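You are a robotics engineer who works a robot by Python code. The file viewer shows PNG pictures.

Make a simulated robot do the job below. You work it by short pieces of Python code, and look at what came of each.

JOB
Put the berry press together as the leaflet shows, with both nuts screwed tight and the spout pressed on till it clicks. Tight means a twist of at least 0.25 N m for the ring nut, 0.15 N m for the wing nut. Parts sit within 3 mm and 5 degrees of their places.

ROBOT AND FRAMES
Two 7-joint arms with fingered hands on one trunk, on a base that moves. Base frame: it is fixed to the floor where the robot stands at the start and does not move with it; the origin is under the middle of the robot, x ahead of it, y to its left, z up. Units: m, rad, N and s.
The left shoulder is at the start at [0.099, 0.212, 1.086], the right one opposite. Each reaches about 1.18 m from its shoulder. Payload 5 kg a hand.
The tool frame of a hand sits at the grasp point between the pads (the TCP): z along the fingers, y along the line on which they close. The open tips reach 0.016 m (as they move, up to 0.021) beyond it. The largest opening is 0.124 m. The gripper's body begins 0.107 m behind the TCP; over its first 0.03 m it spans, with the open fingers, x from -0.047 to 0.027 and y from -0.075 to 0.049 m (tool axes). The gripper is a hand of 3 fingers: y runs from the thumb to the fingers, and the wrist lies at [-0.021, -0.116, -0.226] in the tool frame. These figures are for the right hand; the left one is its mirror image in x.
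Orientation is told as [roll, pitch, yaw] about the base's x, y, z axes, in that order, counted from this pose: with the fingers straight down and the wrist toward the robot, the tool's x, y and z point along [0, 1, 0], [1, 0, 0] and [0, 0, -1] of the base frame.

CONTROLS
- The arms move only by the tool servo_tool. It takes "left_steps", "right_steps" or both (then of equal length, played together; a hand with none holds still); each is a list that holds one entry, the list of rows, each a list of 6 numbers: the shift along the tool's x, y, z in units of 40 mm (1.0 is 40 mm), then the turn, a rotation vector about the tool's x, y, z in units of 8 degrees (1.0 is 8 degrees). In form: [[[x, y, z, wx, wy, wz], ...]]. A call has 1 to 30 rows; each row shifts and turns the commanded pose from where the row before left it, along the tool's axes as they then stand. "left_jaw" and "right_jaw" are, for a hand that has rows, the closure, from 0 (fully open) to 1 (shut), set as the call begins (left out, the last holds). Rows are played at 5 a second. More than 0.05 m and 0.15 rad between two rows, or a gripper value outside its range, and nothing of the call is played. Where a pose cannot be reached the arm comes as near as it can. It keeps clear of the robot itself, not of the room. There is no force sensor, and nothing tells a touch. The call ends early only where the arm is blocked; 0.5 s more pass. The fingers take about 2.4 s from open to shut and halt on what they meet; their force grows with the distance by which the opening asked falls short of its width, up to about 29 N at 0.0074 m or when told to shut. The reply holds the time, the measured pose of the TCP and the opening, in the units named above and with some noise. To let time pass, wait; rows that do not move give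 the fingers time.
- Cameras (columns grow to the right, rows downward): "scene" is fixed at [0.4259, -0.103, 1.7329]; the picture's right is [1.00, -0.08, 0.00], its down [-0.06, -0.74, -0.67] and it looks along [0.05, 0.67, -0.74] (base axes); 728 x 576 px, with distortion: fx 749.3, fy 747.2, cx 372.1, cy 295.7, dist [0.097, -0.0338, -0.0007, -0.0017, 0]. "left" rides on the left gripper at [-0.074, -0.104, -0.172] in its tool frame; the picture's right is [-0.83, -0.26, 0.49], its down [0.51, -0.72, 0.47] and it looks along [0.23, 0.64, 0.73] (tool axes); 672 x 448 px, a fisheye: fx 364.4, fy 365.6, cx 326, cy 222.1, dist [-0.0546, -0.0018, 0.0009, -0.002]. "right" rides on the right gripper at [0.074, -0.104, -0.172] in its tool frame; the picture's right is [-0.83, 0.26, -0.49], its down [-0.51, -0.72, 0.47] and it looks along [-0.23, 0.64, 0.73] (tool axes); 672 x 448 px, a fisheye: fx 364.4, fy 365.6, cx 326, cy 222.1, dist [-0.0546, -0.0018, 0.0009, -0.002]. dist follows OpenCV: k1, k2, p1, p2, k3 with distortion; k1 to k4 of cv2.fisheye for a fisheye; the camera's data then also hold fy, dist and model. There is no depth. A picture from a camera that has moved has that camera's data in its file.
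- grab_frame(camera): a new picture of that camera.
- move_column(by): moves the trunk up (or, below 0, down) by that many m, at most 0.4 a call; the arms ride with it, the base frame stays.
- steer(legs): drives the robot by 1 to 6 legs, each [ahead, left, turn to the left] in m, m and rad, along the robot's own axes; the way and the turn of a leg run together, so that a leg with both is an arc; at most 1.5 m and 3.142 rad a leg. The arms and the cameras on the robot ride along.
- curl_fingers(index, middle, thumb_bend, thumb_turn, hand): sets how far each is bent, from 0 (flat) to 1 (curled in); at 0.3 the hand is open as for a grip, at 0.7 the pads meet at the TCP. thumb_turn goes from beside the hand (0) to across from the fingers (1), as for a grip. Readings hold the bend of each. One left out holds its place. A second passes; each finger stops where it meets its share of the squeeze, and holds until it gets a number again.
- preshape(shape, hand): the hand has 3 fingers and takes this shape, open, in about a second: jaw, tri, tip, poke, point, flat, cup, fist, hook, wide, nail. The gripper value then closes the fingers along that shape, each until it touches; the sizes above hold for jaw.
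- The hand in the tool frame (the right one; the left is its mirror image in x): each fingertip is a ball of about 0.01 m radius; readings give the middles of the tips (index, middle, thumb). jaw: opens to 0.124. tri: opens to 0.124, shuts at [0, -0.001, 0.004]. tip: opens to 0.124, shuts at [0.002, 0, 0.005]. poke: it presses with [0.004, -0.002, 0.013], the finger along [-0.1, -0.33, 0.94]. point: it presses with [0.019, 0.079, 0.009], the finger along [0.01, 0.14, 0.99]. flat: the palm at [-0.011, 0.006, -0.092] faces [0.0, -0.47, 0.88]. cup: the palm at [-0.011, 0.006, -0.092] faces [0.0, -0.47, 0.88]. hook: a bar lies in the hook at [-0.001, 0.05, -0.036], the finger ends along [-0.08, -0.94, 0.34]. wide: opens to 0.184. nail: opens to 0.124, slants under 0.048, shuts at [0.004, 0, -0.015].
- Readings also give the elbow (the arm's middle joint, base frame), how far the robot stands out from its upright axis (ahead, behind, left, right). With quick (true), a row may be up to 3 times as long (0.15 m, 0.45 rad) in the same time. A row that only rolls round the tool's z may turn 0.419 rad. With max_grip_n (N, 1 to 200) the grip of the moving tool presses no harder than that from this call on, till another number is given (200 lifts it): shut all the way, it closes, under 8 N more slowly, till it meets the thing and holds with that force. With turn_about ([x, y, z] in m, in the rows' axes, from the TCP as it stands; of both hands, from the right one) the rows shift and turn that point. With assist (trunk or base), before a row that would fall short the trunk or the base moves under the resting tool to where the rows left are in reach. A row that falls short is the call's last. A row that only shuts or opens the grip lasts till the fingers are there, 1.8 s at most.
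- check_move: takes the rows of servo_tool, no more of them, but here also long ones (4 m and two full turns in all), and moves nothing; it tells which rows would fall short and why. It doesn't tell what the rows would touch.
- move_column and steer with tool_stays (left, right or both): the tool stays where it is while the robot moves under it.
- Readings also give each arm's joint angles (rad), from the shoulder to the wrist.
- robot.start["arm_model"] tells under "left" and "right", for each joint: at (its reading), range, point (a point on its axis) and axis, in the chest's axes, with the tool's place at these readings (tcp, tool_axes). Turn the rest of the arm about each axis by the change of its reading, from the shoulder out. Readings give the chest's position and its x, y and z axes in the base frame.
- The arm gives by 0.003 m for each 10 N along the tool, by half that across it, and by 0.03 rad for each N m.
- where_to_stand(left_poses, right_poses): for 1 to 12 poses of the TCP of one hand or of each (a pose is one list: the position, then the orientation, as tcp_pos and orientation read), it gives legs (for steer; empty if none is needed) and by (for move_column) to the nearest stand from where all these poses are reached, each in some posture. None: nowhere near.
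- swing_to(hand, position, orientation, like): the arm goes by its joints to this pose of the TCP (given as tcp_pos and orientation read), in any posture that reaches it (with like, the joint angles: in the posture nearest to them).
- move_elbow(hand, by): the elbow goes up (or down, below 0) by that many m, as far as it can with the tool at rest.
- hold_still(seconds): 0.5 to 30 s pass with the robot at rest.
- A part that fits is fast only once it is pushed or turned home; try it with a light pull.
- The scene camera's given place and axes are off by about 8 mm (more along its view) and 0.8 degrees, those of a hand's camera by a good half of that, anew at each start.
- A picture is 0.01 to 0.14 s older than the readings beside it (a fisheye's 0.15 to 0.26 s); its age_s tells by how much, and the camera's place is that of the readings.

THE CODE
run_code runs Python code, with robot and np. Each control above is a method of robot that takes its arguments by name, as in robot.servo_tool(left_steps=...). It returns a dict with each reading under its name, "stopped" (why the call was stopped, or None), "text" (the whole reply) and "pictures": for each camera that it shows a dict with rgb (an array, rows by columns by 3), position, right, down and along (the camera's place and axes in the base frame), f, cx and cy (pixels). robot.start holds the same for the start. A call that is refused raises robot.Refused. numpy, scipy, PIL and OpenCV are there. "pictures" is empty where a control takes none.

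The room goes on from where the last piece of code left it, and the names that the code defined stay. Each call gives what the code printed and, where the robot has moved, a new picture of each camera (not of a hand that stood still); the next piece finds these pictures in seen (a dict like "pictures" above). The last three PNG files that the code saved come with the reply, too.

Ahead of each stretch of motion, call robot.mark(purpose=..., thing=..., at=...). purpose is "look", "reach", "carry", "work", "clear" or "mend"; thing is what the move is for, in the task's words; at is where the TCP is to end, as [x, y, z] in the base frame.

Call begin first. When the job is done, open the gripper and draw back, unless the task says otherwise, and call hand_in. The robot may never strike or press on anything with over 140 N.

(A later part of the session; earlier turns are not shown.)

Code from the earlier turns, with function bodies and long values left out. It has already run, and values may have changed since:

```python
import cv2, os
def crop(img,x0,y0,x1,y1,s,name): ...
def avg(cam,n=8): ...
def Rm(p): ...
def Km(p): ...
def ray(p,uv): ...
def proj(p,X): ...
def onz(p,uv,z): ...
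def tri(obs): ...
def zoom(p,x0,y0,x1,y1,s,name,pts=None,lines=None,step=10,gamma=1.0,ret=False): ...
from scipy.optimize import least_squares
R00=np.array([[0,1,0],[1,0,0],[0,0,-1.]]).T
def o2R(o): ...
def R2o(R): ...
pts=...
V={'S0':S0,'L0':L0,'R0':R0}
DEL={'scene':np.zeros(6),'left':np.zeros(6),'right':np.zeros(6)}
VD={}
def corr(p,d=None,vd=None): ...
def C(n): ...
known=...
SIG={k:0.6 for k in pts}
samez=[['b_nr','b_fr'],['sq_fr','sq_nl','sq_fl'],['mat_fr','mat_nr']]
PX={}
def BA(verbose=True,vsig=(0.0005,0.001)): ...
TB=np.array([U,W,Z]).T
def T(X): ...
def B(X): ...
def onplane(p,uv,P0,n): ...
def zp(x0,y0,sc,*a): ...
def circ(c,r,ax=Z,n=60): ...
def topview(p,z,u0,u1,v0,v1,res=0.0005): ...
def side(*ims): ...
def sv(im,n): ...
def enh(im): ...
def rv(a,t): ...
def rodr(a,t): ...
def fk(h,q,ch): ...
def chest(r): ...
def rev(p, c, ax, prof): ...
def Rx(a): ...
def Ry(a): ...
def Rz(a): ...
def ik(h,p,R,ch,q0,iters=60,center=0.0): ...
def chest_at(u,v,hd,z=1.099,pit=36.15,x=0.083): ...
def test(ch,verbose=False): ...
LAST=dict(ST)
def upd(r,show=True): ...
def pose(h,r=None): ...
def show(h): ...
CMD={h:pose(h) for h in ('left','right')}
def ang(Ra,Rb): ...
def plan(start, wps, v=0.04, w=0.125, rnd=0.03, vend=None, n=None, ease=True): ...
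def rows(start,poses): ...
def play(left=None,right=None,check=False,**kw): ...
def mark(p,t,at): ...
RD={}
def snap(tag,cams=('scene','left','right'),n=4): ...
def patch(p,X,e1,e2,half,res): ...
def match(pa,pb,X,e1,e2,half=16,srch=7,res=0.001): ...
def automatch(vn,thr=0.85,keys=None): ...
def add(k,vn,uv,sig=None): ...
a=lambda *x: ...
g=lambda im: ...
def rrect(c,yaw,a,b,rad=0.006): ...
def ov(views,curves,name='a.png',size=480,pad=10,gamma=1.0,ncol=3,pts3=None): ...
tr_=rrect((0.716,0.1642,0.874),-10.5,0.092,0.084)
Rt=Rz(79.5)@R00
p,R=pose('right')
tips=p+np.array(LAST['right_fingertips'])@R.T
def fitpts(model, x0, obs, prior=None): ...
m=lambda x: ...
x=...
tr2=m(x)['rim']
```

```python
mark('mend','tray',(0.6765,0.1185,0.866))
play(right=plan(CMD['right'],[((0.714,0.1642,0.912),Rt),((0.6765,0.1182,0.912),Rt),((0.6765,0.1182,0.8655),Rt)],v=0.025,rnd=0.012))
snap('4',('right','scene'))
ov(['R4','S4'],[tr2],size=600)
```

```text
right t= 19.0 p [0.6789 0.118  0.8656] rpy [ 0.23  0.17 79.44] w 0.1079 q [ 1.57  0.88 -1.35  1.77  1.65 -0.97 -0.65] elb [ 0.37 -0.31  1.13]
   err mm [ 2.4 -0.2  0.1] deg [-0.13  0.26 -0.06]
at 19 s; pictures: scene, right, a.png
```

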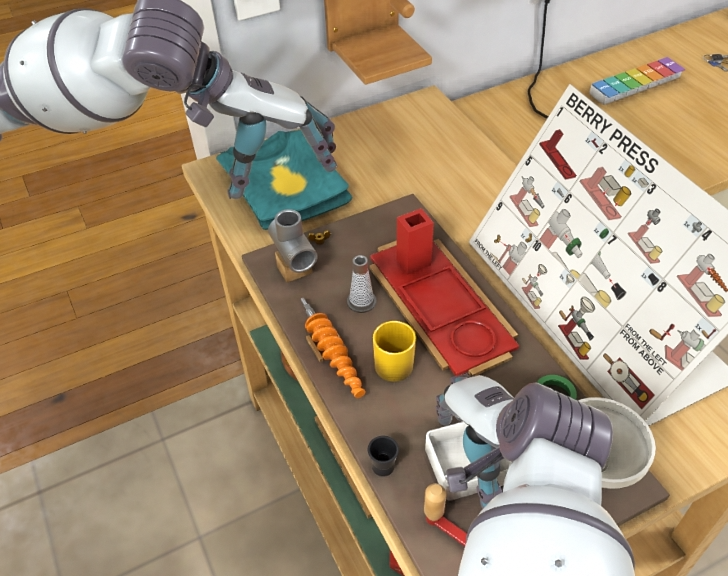

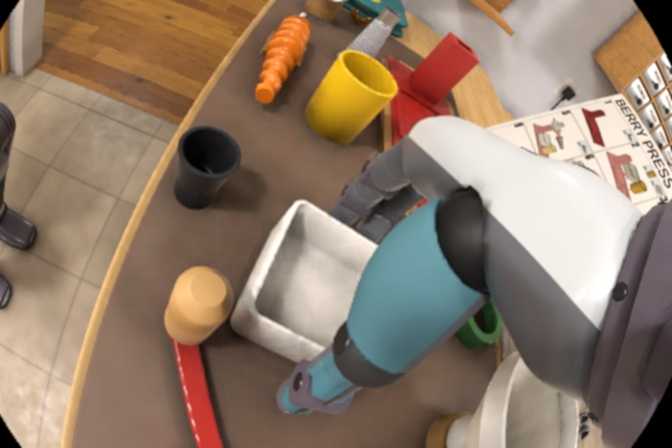

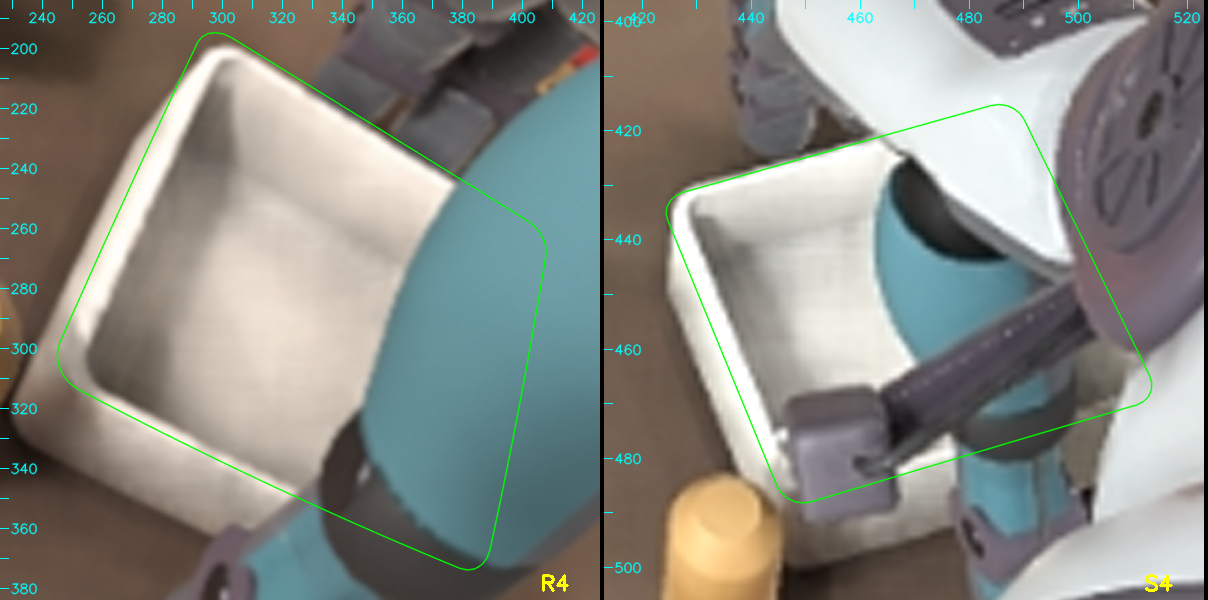

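```python
def fkT(h):
    p,R,_,_=fk(h,LAST[h+'_joint angles'],chest(LAST)); return T(p),TB.T@R
def grip(h,c,force=None,n=1):
    kw={h+'_jaw':c}
    if force: kw['max_grip_n']=force
    r=play(**{h:[CMD[h]]*n},**kw); print('   tips',LAST[h+'_fingertips'],'bend',LAST[h+'_bend'],'fk err',((fkT(h)[0]-CMD[h][0])*1000).round(1)); return r
print('fk err',((fkT('right')[0]-CMD['right'][0])*1000).round(1))
mark('reach','tray',CMD['right'][0])
grip('right',1.0,14)
snap('5',('right','scene'))
ov(['R5','S5'],[tr2],size=600)
```

```text
fk err [ 2.1 -1.3 -0.2]
right t= 20.5 p [0.6789 0.1181 0.8655] rpy [ 0.23  0.17 79.44] w 0.0797 q [ 1.57  0.88 -1.35  1.77  1.65 -0.97 -0.65] elb [ 0.37 -0.31  1.13]
   err mm [ 2.4 -0.1  0. ] deg [-0.13  0.26 -0.06]
   tips [[0.0085, 0.0468, 0.0052], [-0.0146, 0.0484, 0.005], [0.0, -0.0535, 0.0045]] bend [0.46, 0.45, 0.43, 0.99] fk err [ 1.8 -0.8 -0.1]
at 20 s; pictures: scene, right, a.png
```

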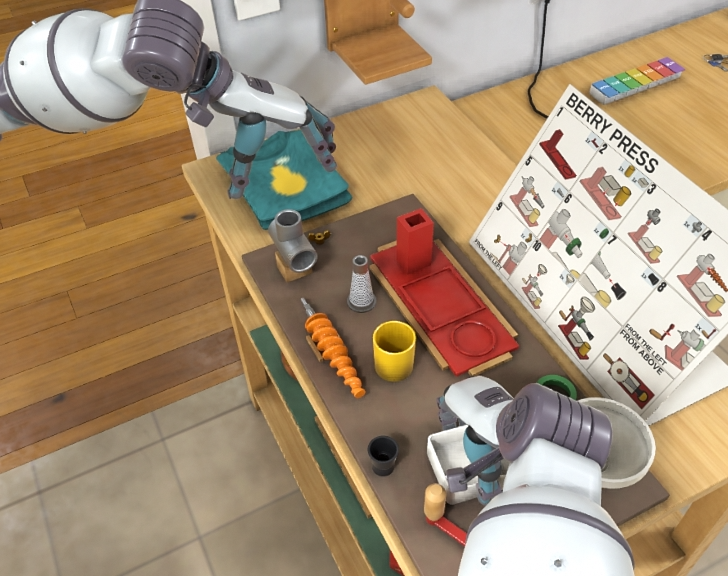

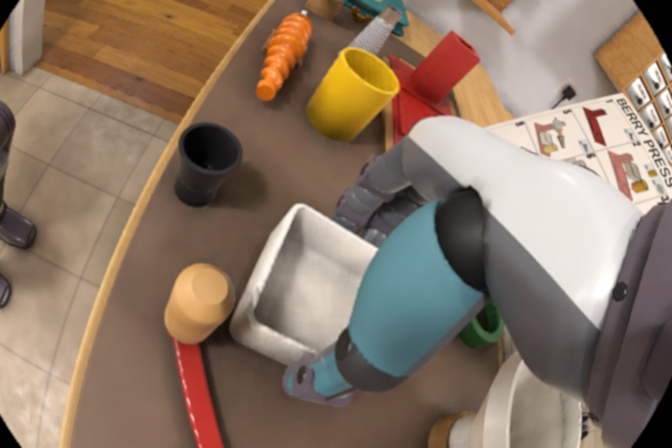

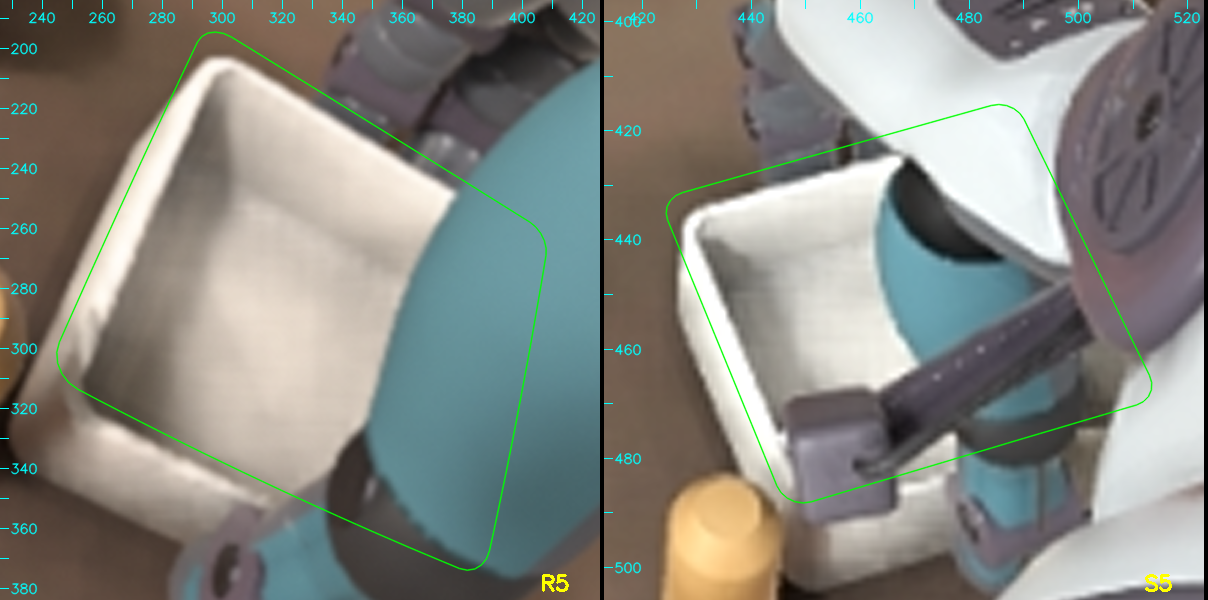

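```python
def transfer(a,b,keys=None):
    ga=cv2.cvtColor(V[a]['rgb'],cv2.COLOR_RGB2GRAY); gb=cv2.cvtColor(V[b]['rgb'],cv2.COLOR_RGB2GRAY)
    for k,o in pts.items():
        if k[0]=='_' or (keys and k not in keys): continue
        for vn,uv in list(o):
            if vn==a:
                q,st,er=cv2.calcOpticalFlowPyrLK(ga,gb,np.float32([[uv]]),None,winSize=(17,17),maxLevel=1)
                if st[0,0] and np.linalg.norm(q[0,0]-uv)<2: add(k,b,q[0,0].astype(float))
transfer('L2','L3'); print(automatch('L3'),automatch('R5'))
def dropview(v):
    for k in list(pts):
        pts[k]=[o for o in pts[k] if o[0]!=v]
        if len(pts[k])<2: pts.pop(k); PX.pop(k,None)
for v in ('L2','L1','R1'): dropview(v)
for k in ('tray_fr',): pts.pop(k); PX.pop(k)
VS={'R2':(0.003,0.003)}
import inspect
def BA(verbose=True,vsig=(0.0005,0.001),free=None):
    from scipy.sparse import lil_matrix
    names=list(pts); cams=['scene','left','right']
    used=sorted({a for o in pts.values() for a,_ in o}|{k[0] for k in known})
    hv=[v for v in used if V[v]['cam']!='scene']
    X0=np.array([PX[k] if k in PX else tri([(C(a),u) for a,u in pts[k]])[0] for k in names])
    x0=np.r_[np.concatenate([DEL[c] for c in cams]),np.concatenate([VD.get(v,np.zeros(6)) for v in hv]),X0.ravel()]
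    byv={v:[(i,u,SIG.get(k,0.6)) for i,k in enumerate(names) for a,u in pts[k] if a==v] for v in used}
    byv={v:(np.array([t[0] for t in l],int),np.array([t[1] for t in l]).reshape(-1,2),np.array([t[2] for t in l])) for v,l in byv.items()}
    n0=18+6*len(hv); gi=[[names.index(k) for k in g if k in names] for g in samez]
    def f(x,det=False):
        Dd={c:x[6*i:6*i+6] for i,c in enumerate(cams)}; Wv={v:x[18+6*i:24+6*i] for i,v in enumerate(hv)}
        X=x[n0:].reshape(-1,3); r=[]; dd={}
        for v in used:
            q=corr(V[v],Dd[V[v]['cam']],Wv.get(v)); I,Uv,sg=byv[v]
            if len(I):
                e=proj(q,X[I])-Uv; r.append((e/sg[:,None]).ravel()); dd[v]=(I,e)
            for j,(a,Y,u,sg) in enumerate(known):
                if a==v: e=proj(q,Y)[0]-u; r.append(e/sg); dd[('k',j)]=e
        r+= [Dd['scene']/np.array([.008,.008,.016,.014,.014,.014]),Dd['left']/np.array([.004,.004,.006,.008,.008,.008]),Dd['right']/np.array([.004,.004,.006,.008,.008,.008])]
        for v in hv: r.append(Wv[v]/np.repeat(VS.get(v,vsig),3))
        for g in gi: z=X[g,2]; r.append((z-z.mean())/0.0004)
        return dd if det else np.concatenate(r)
    x=x0.copy()
    for it in range(4):
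        r0=f(x); J=np.zeros((len(r0),len(x)))
        for j in range(len(x)): y=x.copy(); y[j]+=1e-6; J[:,j]=(f(y)-r0)/1e-6
        w=1/np.sqrt(np.sqrt(1+(r0/2)**2)); Jw=J*w[:,None]; dx=-np.linalg.solve(Jw.T@Jw,Jw.T@(r0*w)); x+=dx
        if np.abs(dx).max()<5e-5: break
    for i,c in enumerate(cams): DEL[c]=x[6*i:6*i+6]
    for i,v in enumerate(hv): VD[v]=x[18+6*i:24+6*i]
    for k,X in zip(names,x[n0:].reshape(-1,3)): PX[k]=X
    sd=np.sqrt(np.diag(np.linalg.inv(Jw.T@Jw)))
    if verbose:
        for i,c in enumerate(cams): print(c,(DEL[c]*1000).round(1),'sd',(sd[6*i:6*i+6]*1000).round(1))
        dd=f(x,True)
        for v in used:
            if v in dd:
                I,e=dd[v]; n=np.linalg.norm(e,axis=1); print(v,len(I),'rms',np.sqrt((n**2).mean()).round(2),[(names[i],ee.round(1).tolist()) for i,ee,nn in zip(I,e,n) if nn>1.3][:6], (VD[v]*1000).round(1) if v in VD else '')
        print([ (known[j][0],dd[('k',j)].round(1).tolist()) for j in range(len(known))])
        print('; '.join('%s %s'%(k,T(PX[k]).round(4)) for k in names if k[0]!='_'))
def tipsW(vn,h):
    r=RD[vn]; return np.array(r[h+'_tcp_pos'])+np.array(r[h+'_fingertips'])@o2R(r[h+'_orientation']).T
t3=tipsW('L3','right'); 
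known+= [('L3',t3[0],tuple(zp(540,0,6,(374,800))[0]),1.0),('L3',t3[2],tuple(zp(540,0,6,(714,602))[0]),1.0)]
known+= [('S0',tipsW('S3','right')[0],tuple(zp(400,320,5,(250,303))[0]),1.0)]
t2=tipsW('S3','left'); known+=[('S0',t2[0],tuple(zp(215,100,7,(802,453))[0]),1.0),('S0',t2[2],tuple(zp(215,100,7,(146,640))[0]),1.0)]
BA()
mark('carry','tray',(0.7978,0.379,0.893))
play(right=plan(CMD['right'],[((0.69,0.125,0.955),Rt),((0.797,0.372,0.955),R00),((0.797,0.379,0.893),R00)],rnd=0.04)+[(np.array((0.797,0.379,0.893)),R00)]*2)
snap('6')
```

```text
15 10
scene [  0.8  -2.4   1.5 -14.2 -11.3   7.9] sd [3.3 2.8 2.  2.5 3.1 1.7]
left [-2.3 -7.2  4.9  5.   8.3  1.8] sd [1.  1.1 1.  3.1 2.5 1.8]
right [-0.   1.9 -3.5  1.7 -6.9 -2.1] sd [1.  1.  1.1 2.7 1.9 1.4]
L0 36 rms 0.3 [] [ 0.1 -0.1 -0.2  0.6  0.5  0.2]
L3 27 rms 0.36 [('b_nr', [1.5, 0.1])] [-0.1  0.   0.2 -0.5 -0.3 -0.1]
R0 17 rms 0.24 [] [-0.   0.1 -0.1 -0.1 -0.1  0.3]
R2 16 rms 0.5 [] [ 1.7  0.3 -1.1  0.   1.5 -1.6]
R5 10 rms 0.07 [] [-0.  -0.1  0.1  0.1 -0.1 -0.2]
S0 60 rms 0.32 [] 
[('L0', [0.4, -1.3]), ('L0', [0.7, 1.9]), ('L0', [-2.7, -2.5]), ('R0', [0.3, 0.7]), ('R0', [-1.0, 1.1]), ('R0', [1.0, 0.3]), ('S0', [-0.0, -1.2]), ('S0', [0.1, -0.0]), ('L3', [0.1, -0.4]), ('L3', [-0.3, -0.3]), ('S0', [0.2, -0.1]), ('S0', [-0.4, 0.5]), ('S0', [-0.4, -0.6])]
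b_nr [0.7408 0.2459 0.8439]; b_fr [0.8486 0.2457 0.8441]; sq_fr [0.8368 0.3329 0.8503]; sq_nl [0.7524 0.4245 0.8506]; sq_fl [0.8363 0.4226 0.8506]; ringrec [0.7951 0.2881 0.8451]; cup [0.67   0.3042 0.9066]; sieve [0.6856 0.44   0.9297]; spout [0.5802 0.1703 0.8797]; ring [0.8408 0.1506 0.8526]; hop [0.8127 0.0347 0.9231]; hub [ 0.636  -0.0002  0.8482]; knob [0.6007 0.0767 0.9131]; mat_fr [ 0.884  -0.0324  0.8333]; mat_nr [ 0.5533 -0.0327  0.8333]; augtip [0.5985 0.2744 0.8564]; b_nl [0.7413 0.5167 0.8442]; c_fl [0.8165 0.4862 0.9408]; c_fr [0.8165 0.4487 0.9407]; c_nr [0.7737 0.4487 0.9407]; c_nl [0.773  0.4844 0.9407]; s_fr [0.8081 0.457  0.9407]; s_nr [0.7824 0.457  0.9408]; s_nl [0.7821 0.4774 0.9407]; mat_nl [0.5568 0.6286 0.8333]; mouth [0.6203 0.5028 0.9054]; inlet [0.6197 0.5533 0.9511]; stud [0.5992 0.4754 0.8549]
right t= 24.3 p [0.7967 0.3795 0.895 ] rpy [ 0.11 -0.11  0.15] w 0.0763 q [ 1.7   0.26 -1.46  1.54  0.65 -1.4   1.31] elb [ 0.51 -0.05  1.12]
   err mm [-0.3  0.5  2. ] deg [ 0.11 -0.11  0.15]
at 24 s; pictures: scene, right
```

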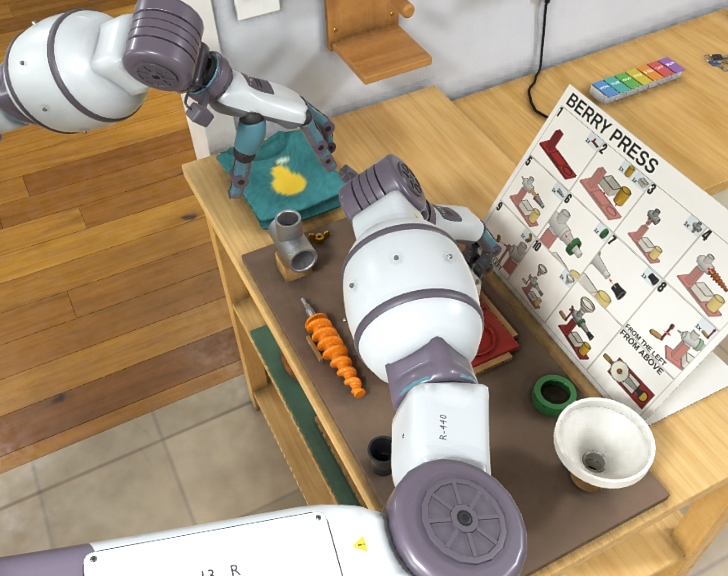

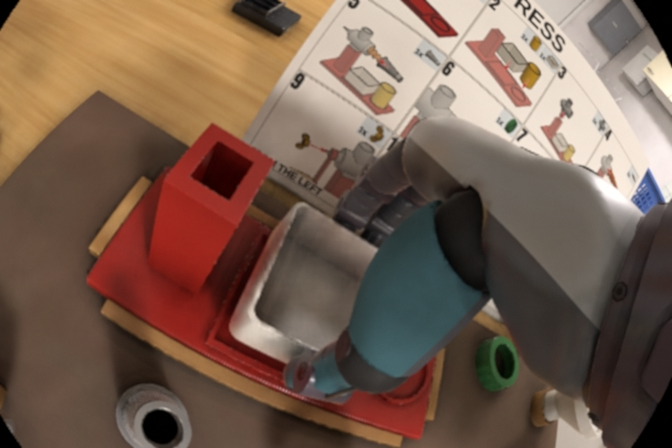

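```python
print(LAST['right_fingertips'],automatch('R6'),automatch('L6'))
def rect(u0,u1,v0,v1,z): 
    c=np.array([[u0,v0,z],[u1,v0,z],[u1,v1,z],[u0,v1,z],[u0,v0,z]]); return np.vstack([np.linspace(c[i],c[i+1],12) for i in range(4)])
colm=[rect(0.7735,0.8165,0.4487,0.4853,0.9407),rect(0.7823,0.8081,0.457,0.4774,0.9407),rect(0.741,0.8486,0.2458,0.5167,0.844)]
rec=rect(0.7515,0.8385,0.3322,0.4262,0.848)
trm=lambda x:[rrect((x[0],x[1],x[2]),90+x[3],0.092,0.084),rrect((x[0],x[1],x[2]-0.041),90+x[3],0.089,0.081)]
tm=trm([0.7937,0.381,0.9045,0])
zoom(V['R6'],80,110,440,448,3.6,'a.png',lines=[proj(C('R6'),B(c)) for c in colm+[rec]+tm])
zoom(V['L6'],370,60,600,260,6,'b.png',lines=[proj(C('L6'),B(c)) for c in colm+[rec]+tm])
```

```text
[[0.0085, 0.0468, 0.0052], [-0.0164, 0.0474, 0.0054], [0.0014, -0.052, 0.0023]] 14 2
at 24 s; pictures: a.png, b.png
```

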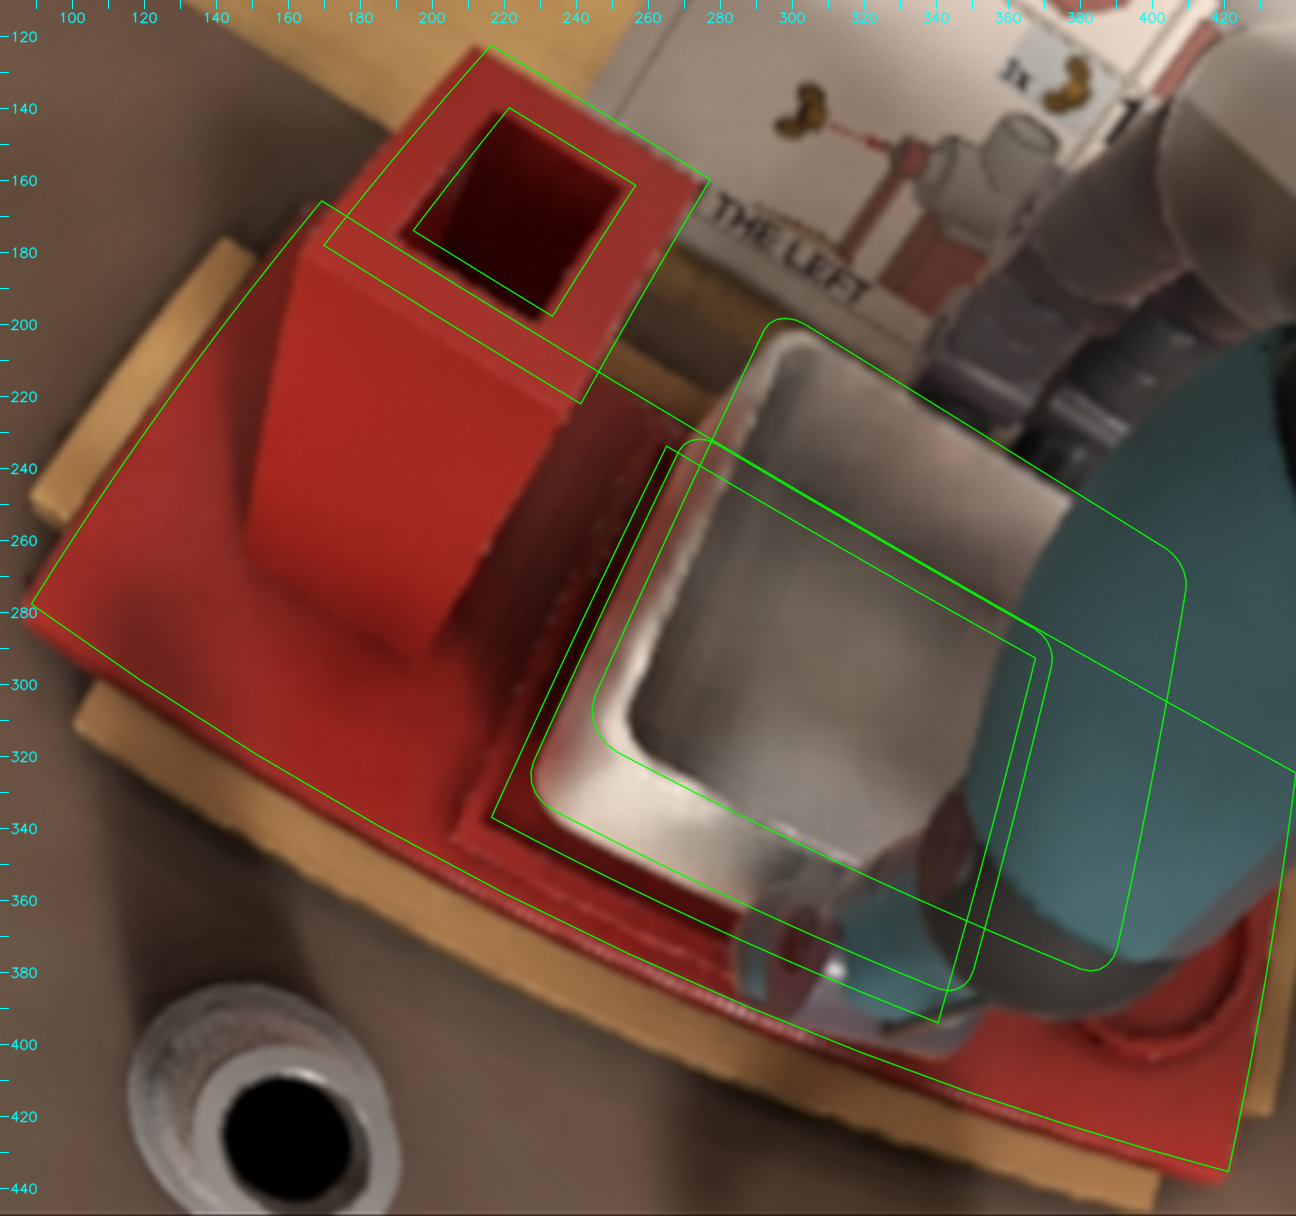

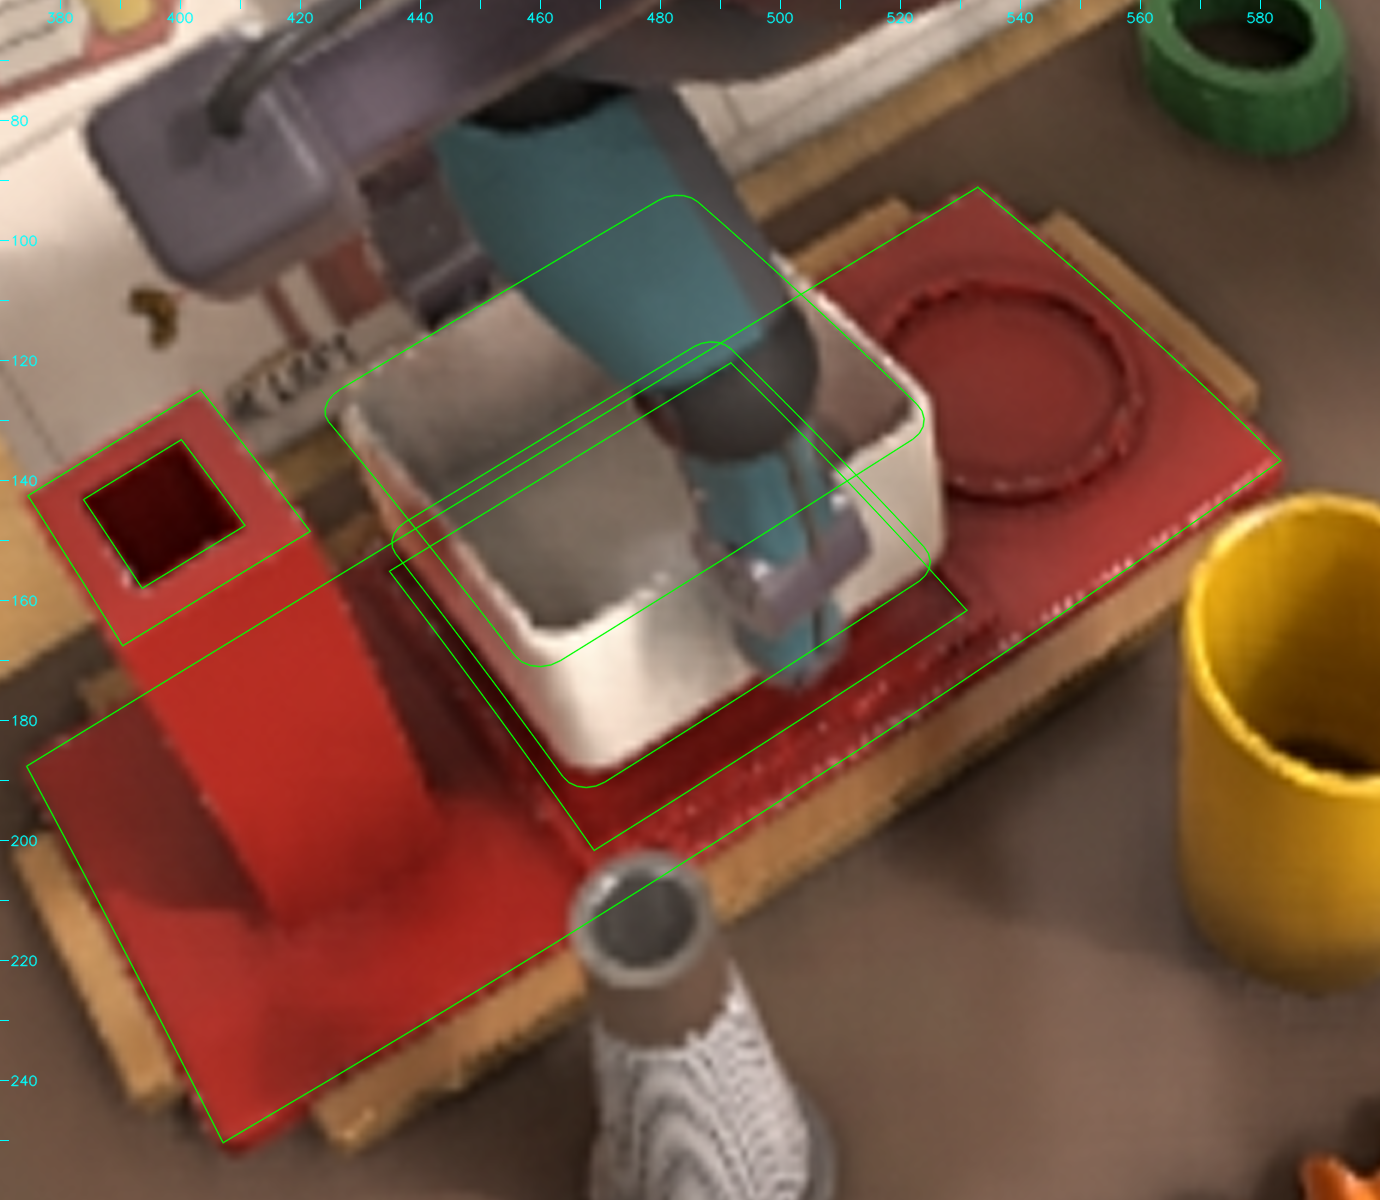

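```python
a=lambda *x: zp(80,110,3.6,*x)
for k,uv in dict(c_fl=(477,44),c_fr=(702,182),c_nr=(570,412),c_nl=(308,248),s_fl=(497,109),s_fr=(623,189),s_nr=(540,323),s_nl=(399,235),b_nl=(22,605),b_nr=(1224,1178),sieve=(287,1138)).items(): add(k,'R6',a(*uv))
add('s_fl','L3',np.array(zp(360,80,6,(139,392))[0])+np.array(dict(pts['s_fr'])['L3'])-zp(360,80,6,(238,326))[0])
add('ring','R6',(499.5,362),0.8)
samez[3].append('s_fl')
dropview('L6')
BA()
VD['L6']=VD['L3']
b=lambda *x: zp(370,60,6,*x)
def m(x): return {'rim':rrect((x[0],x[1],x[2]),90+x[3],x[4],x[5]),'in':rrect((x[0],x[1],x[2]),90+x[3],x[4]-0.005,x[5]-0.005,0.004),'bot':rrect((x[0],x[1],x[2]-0.041),90+x[3],x[4]-x[6],x[5]-x[6])}
x=fitpts(m,[0.7937,0.379,0.9045,0,0.091,0.083,0.002],[('R6','rim',a((850,352),(950,417),(1050,482))),('R6','in',a((760,420),(700,550),(650,670),(700,785),(790,828),(840,852))),('R6','bot',a((600,845),(720,908),(570,700),(620,600))),
 ('L6','rim',b((400,355),(470,312),(800,268),(890,355))),('L6','in',b((400,455),(500,585),(600,612),(660,577),(880,440))),('L6','bot',b((650,745),(720,700),(900,590),(500,665),(450,597)))],prior=[.01,.01,.004,5,.002,.002,.002])
ov(['R6','L6'],list(m(x).values())+[rec],size=700)
```

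```text
scene [  1.4  -3.5   2.  -15.4 -12.2   7.4] sd [2.9 2.4 1.6 2.2 2.7 1.6]
left [-2.2 -6.9  4.8  4.6  8.2  1.3] sd [0.9 0.9 0.9 2.3 2.1 1.5]
right [ 1.4  1.8 -2.3  2.2 -9.5 -3.3] sd [0.7 0.6 0.8 1.9 1.3 1.2]
L0 36 rms 0.38 [('ring', [-0.5, 1.2])] [-0.  -0.1 -0.2  0.6  0.4  0.2]
L3 28 rms 0.51 [('b_nr', [1.4, 0.0]), ('c_nl', [-1.3, -0.2])] [-0.   0.   0.3 -0.5 -0.3 -0.2]
R0 17 rms 0.32 [] [-0.3  0.2 -0.2 -0.1 -0.4  0.4]
R2 16 rms 0.49 [] [ 1.   0.3 -2.1 -0.1  1.9 -0.8]
R5 10 rms 0.07 [] [ 0.1 -0.1 -0.2  0.2  0.5 -0.1]
R6 26 rms 0.38 [('ring', [1.4, -0.9])] [ 0.1 -0.1  0.4 -0.1 -0.4 -0.2]
S0 60 rms 0.36 [('ring', [-0.4, 1.3])] 
[('L0', [0.4, -1.8]), ('L0', [0.6, 1.4]), ('L0', [-2.9, -3.2]), ('R0', [-0.2, 0.8]), ('R0', [-1.3, 1.4]), ('R0', [-0.6, 1.3]), ('S0', [0.2, -1.3]), ('S0', [0.4, -0.0]), ('L3', [0.0, -0.6]), ('L3', [-0.3, -0.5]), ('S0', [0.5, -0.0]), ('S0', [-0.1, 0.3]), ('S0', [-0.2, -0.7])]
b_nr [0.7406 0.2461 0.8439]; b_fr [0.8482 0.2461 0.8441]; sq_fr [0.8365 0.3333 0.8501]; sq_nl [0.752  0.4248 0.8504]; sq_fl [0.8359 0.4229 0.8504]; ringrec [0.7947 0.2884 0.8451]; cup [0.6698 0.3045 0.9065]; sieve [0.6852 0.4407 0.9294]; spout [0.58   0.1705 0.8798]; ring [0.8413 0.1516 0.8497]; hop [0.8126 0.0351 0.9231]; hub [ 0.636  -0.0003  0.8477]; knob [0.6006 0.0768 0.9129]; mat_fr [ 0.8841 -0.0318  0.8329]; mat_nr [ 0.5533 -0.033   0.8329]; augtip [0.5982 0.2746 0.8564]; b_nl [0.7407 0.5167 0.8441]; c_fl [0.8159 0.4859 0.9407]; c_fr [0.816  0.4485 0.9407]; c_nr [0.7728 0.4483 0.9407]; c_nl [0.7729 0.4852 0.9406]; s_fr [0.8073 0.4571 0.9406]; s_nr [0.7815 0.4567 0.9407]; s_nl [0.7815 0.4773 0.9406]; mat_nl [0.5561 0.6288 0.8329]; mouth [0.6198 0.5028 0.9054]; inlet [0.6192 0.5531 0.9512]; stud [0.5987 0.4753 0.855 ]; s_fl [0.8074 0.4776 0.9406]
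fit [ 0.792   0.3783  0.9072 -0.3901  0.0907  0.0825  0.0012] sd [0.0006 0.0004 0.0008 0.2732 0.0005 0.0004 0.0003] rms 0.45
at 24 s; pictures: a.png
```

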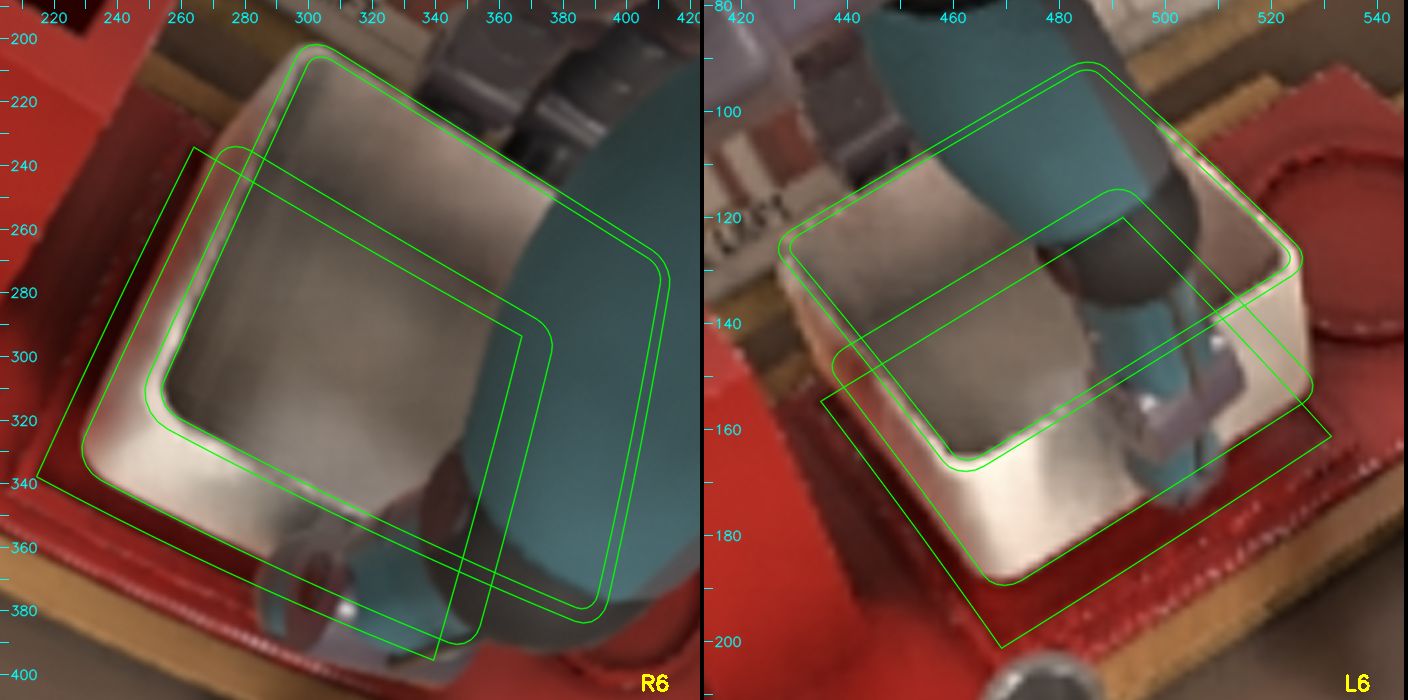

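```python
def hold(pl,n=2): return pl+[pl[-1]]*n
mark('carry','tray',(0.798,0.379,0.874))
play(right=hold(plan(CMD['right'],[((0.7982,0.379,0.8735),R00)],v=0.007)))
snap('7',('left','right')); VD['L7']=VD['L3']
x2=x.copy(); x2[:3]=[0.7944,0.3785,0.885]; x2[3]=0
ov(['R7','L7'],list(m(x2).values())+[rec],size=700)
```

```text
right t= 25.8 p [0.7973 0.3808 0.8753] rpy [ 0.11 -0.11  0.15] w 0.0771 q [ 1.67  0.25 -1.46  1.52  0.62 -1.38  1.31] elb [ 0.51 -0.05  1.11]
   err mm [-0.9  1.8  1.8] deg [ 0.11 -0.11  0.15]
at 26 s; pictures: scene, right, a.png
```

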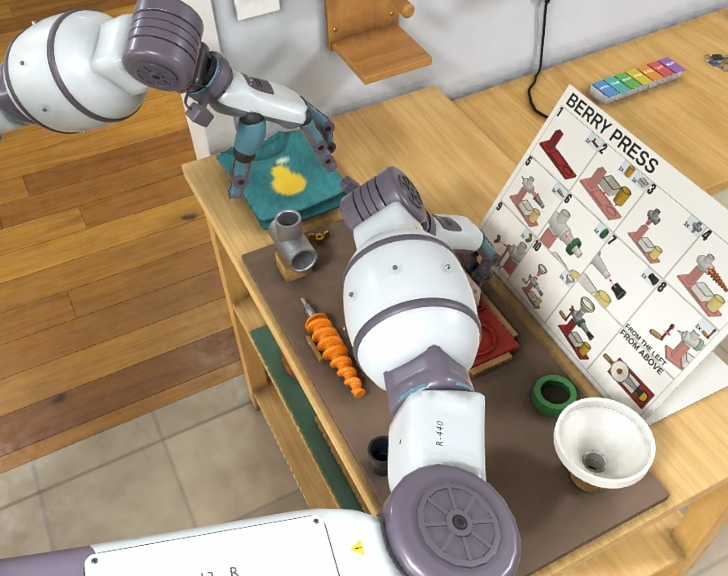

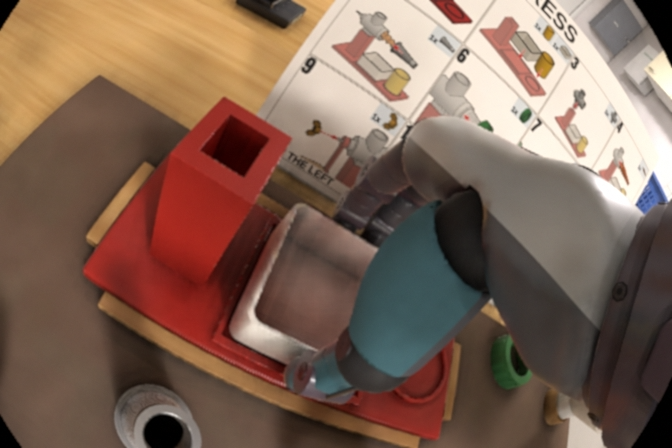

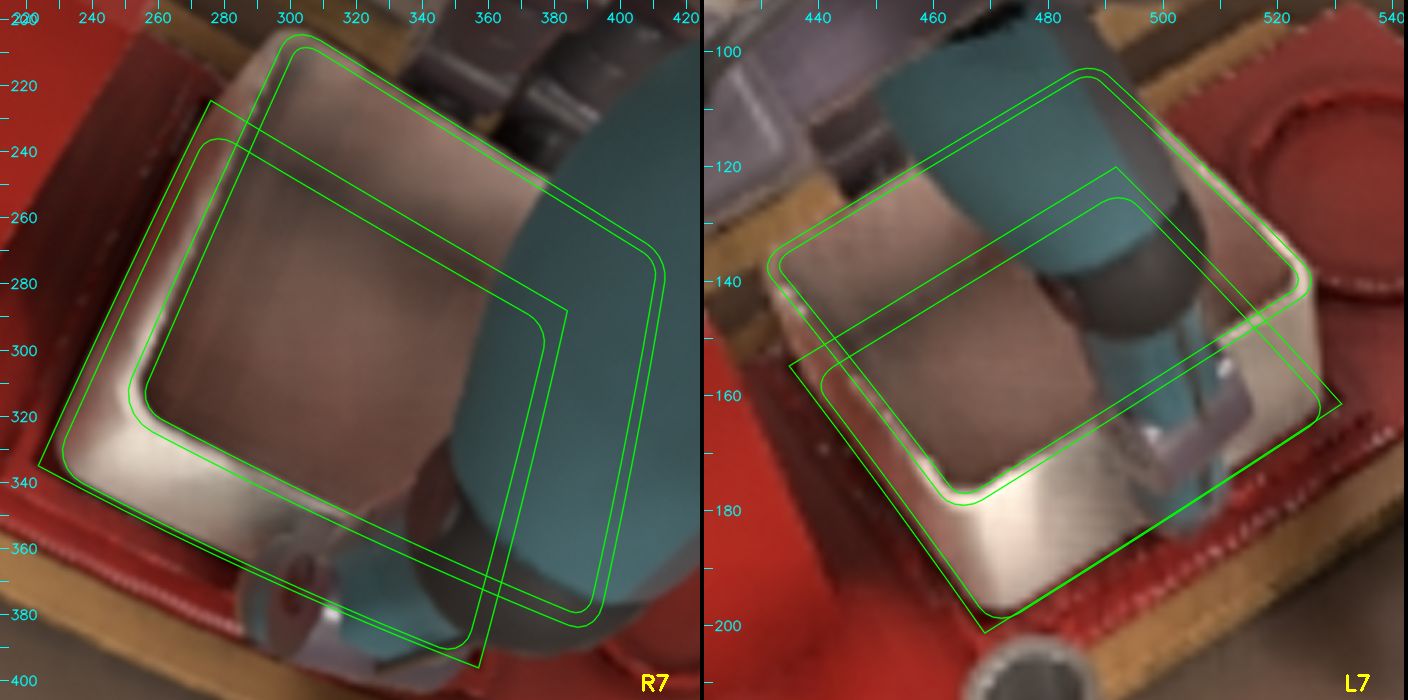

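```python
mark('clear','tray',(0.798,0.379,0.93))
grip('right',0.14)
mark('reach','cup',(0.6703,0.3055,0.935))
play(right=hold(plan(CMD['right'],[((0.798,0.379,0.945),R00),((0.6703,0.3055,0.955),R00),((0.6703,0.3055,0.935),R00)],rnd=0.025)),right_jaw=0.22)
snap('8'); VD['L8']=VD['L3']
cupm=lambda c:[circ(np.array(c),0.03),circ(np.array(c)-[0,0,0.0735],0.0275)]
ov(['R8','L8'],list(m(x2).values())+[rec],size=700)
ov(['R8','L8'],cupm((0.6698,0.3045,0.9065)),'b.png',size=600)
```

```text
right t= 27.3 p [0.7982 0.3802 0.8745] rpy [ 0.11 -0.11  0.15] w 0.1066 q [ 1.67  0.25 -1.46  1.52  0.62 -1.38  1.31] elb [ 0.51 -0.05  1.11]
   err mm [0.  1.2 1. ] deg [ 0.11 -0.11  0.15]
   tips [[0.0081, 0.0631, 0.005], [-0.0161, 0.0635, 0.0053], [-0.0008, -0.0653, 0.0035]] bend [0.35, 0.35, 0.36, 0.98] fk err [ 0.5 -0.4  1.2]
right t= 29.6 p [0.6702 0.3072 0.9364] rpy [ 0.11 -0.11  0.15] w 0.0977 q [ 1.68  0.47 -1.43  2.    0.65 -1.61  1.44] elb [ 0.48 -0.15  1.12]
   err mm [-0.1  1.7  1.4] deg [ 0.11 -0.11  0.15]
at 30 s; pictures: scene, right, a.png, b.png
```

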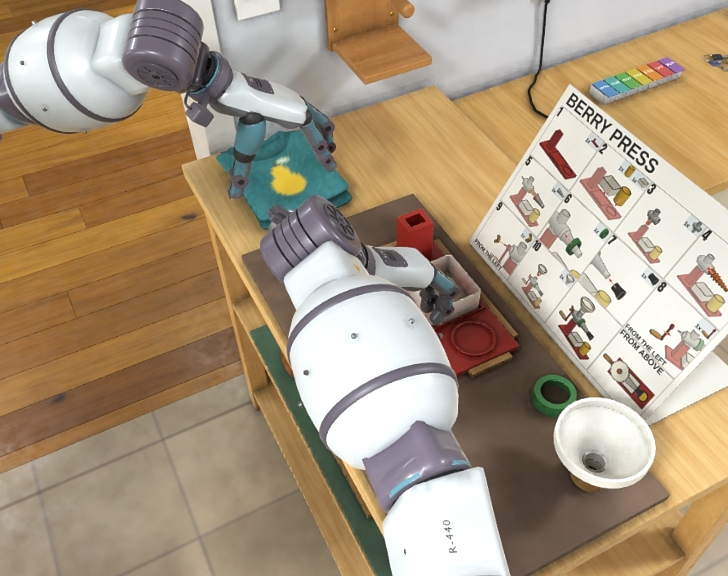

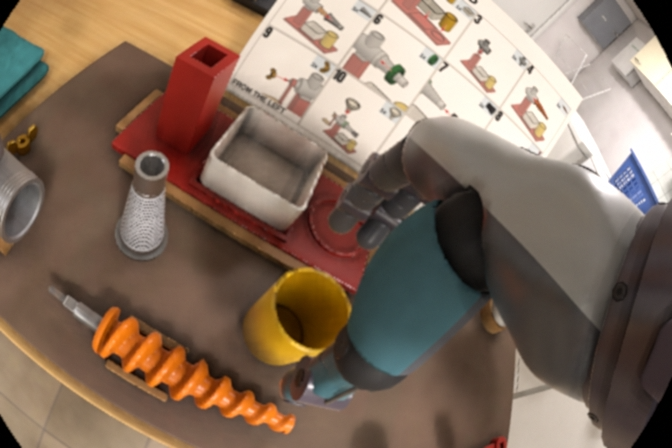

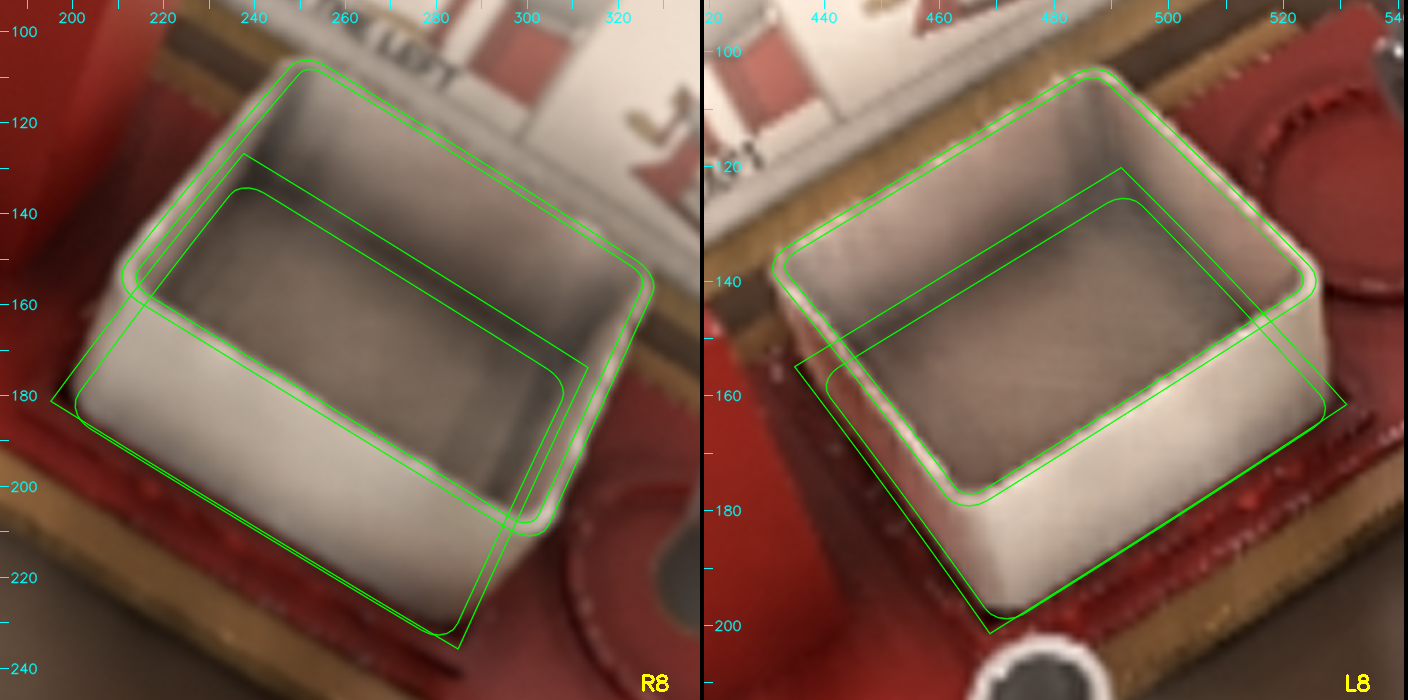

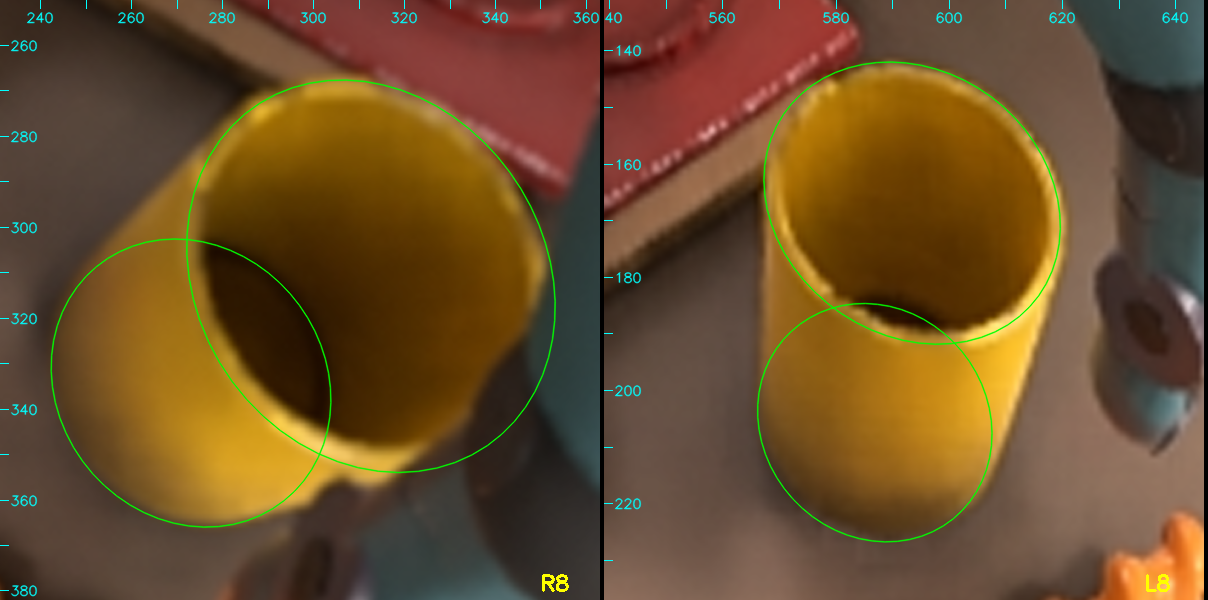

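```python
mark('reach','cup',(0.6703,0.305,0.8935))
play(right=hold(plan(CMD['right'],[((0.6703,0.305,0.8935),R00)],v=0.02),1))
snap('9',('left',)); VD['L9']=VD['L3']
d=np.abs(V['L9']['rgb'][185:225,570:600].astype(float)/V['L9']['rgb'][185:225,570:600].mean()-V['L8']['rgb'][185:225,570:600]/V['L8']['rgb'][185:225,570:600].mean()).mean(); print('cup change',d)
if d<0.2:
    grip('right',1.0,12)
snap('9',('left','right'))
ov(['R9','L9'],cupm((0.6698,0.3045,0.9065)),'b.png',size=600)
```

```text
right t= 30.7 p [0.6717 0.3068 0.8942] rpy [ 0.11 -0.11  0.15] w 0.0977 q [ 1.64  0.47 -1.47  1.97  0.59 -1.56  1.45] elb [ 0.48 -0.15  1.11]
   err mm [1.4 1.8 0.7] deg [ 0.11 -0.11  0.15]
cup change 0.0945598983762513
right t= 33.0 p [0.6717 0.3068 0.8942] rpy [ 0.11 -0.11  0.15] w 0.05 q [ 1.64  0.47 -1.47  1.97  0.59 -1.56  1.45] elb [ 0.48 -0.15  1.11]
   err mm [1.4 1.8 0.7] deg [ 0.11 -0.11  0.15]
   tips [[0.0092, 0.0315, 0.0051], [-0.0157, 0.0321, 0.005], [0.0004, -0.0397, 0.0039]] bend [0.56, 0.56, 0.53, 1.0] fk err [1.2 0.4 1.5]
at 33 s; pictures: scene, right, b.png
```

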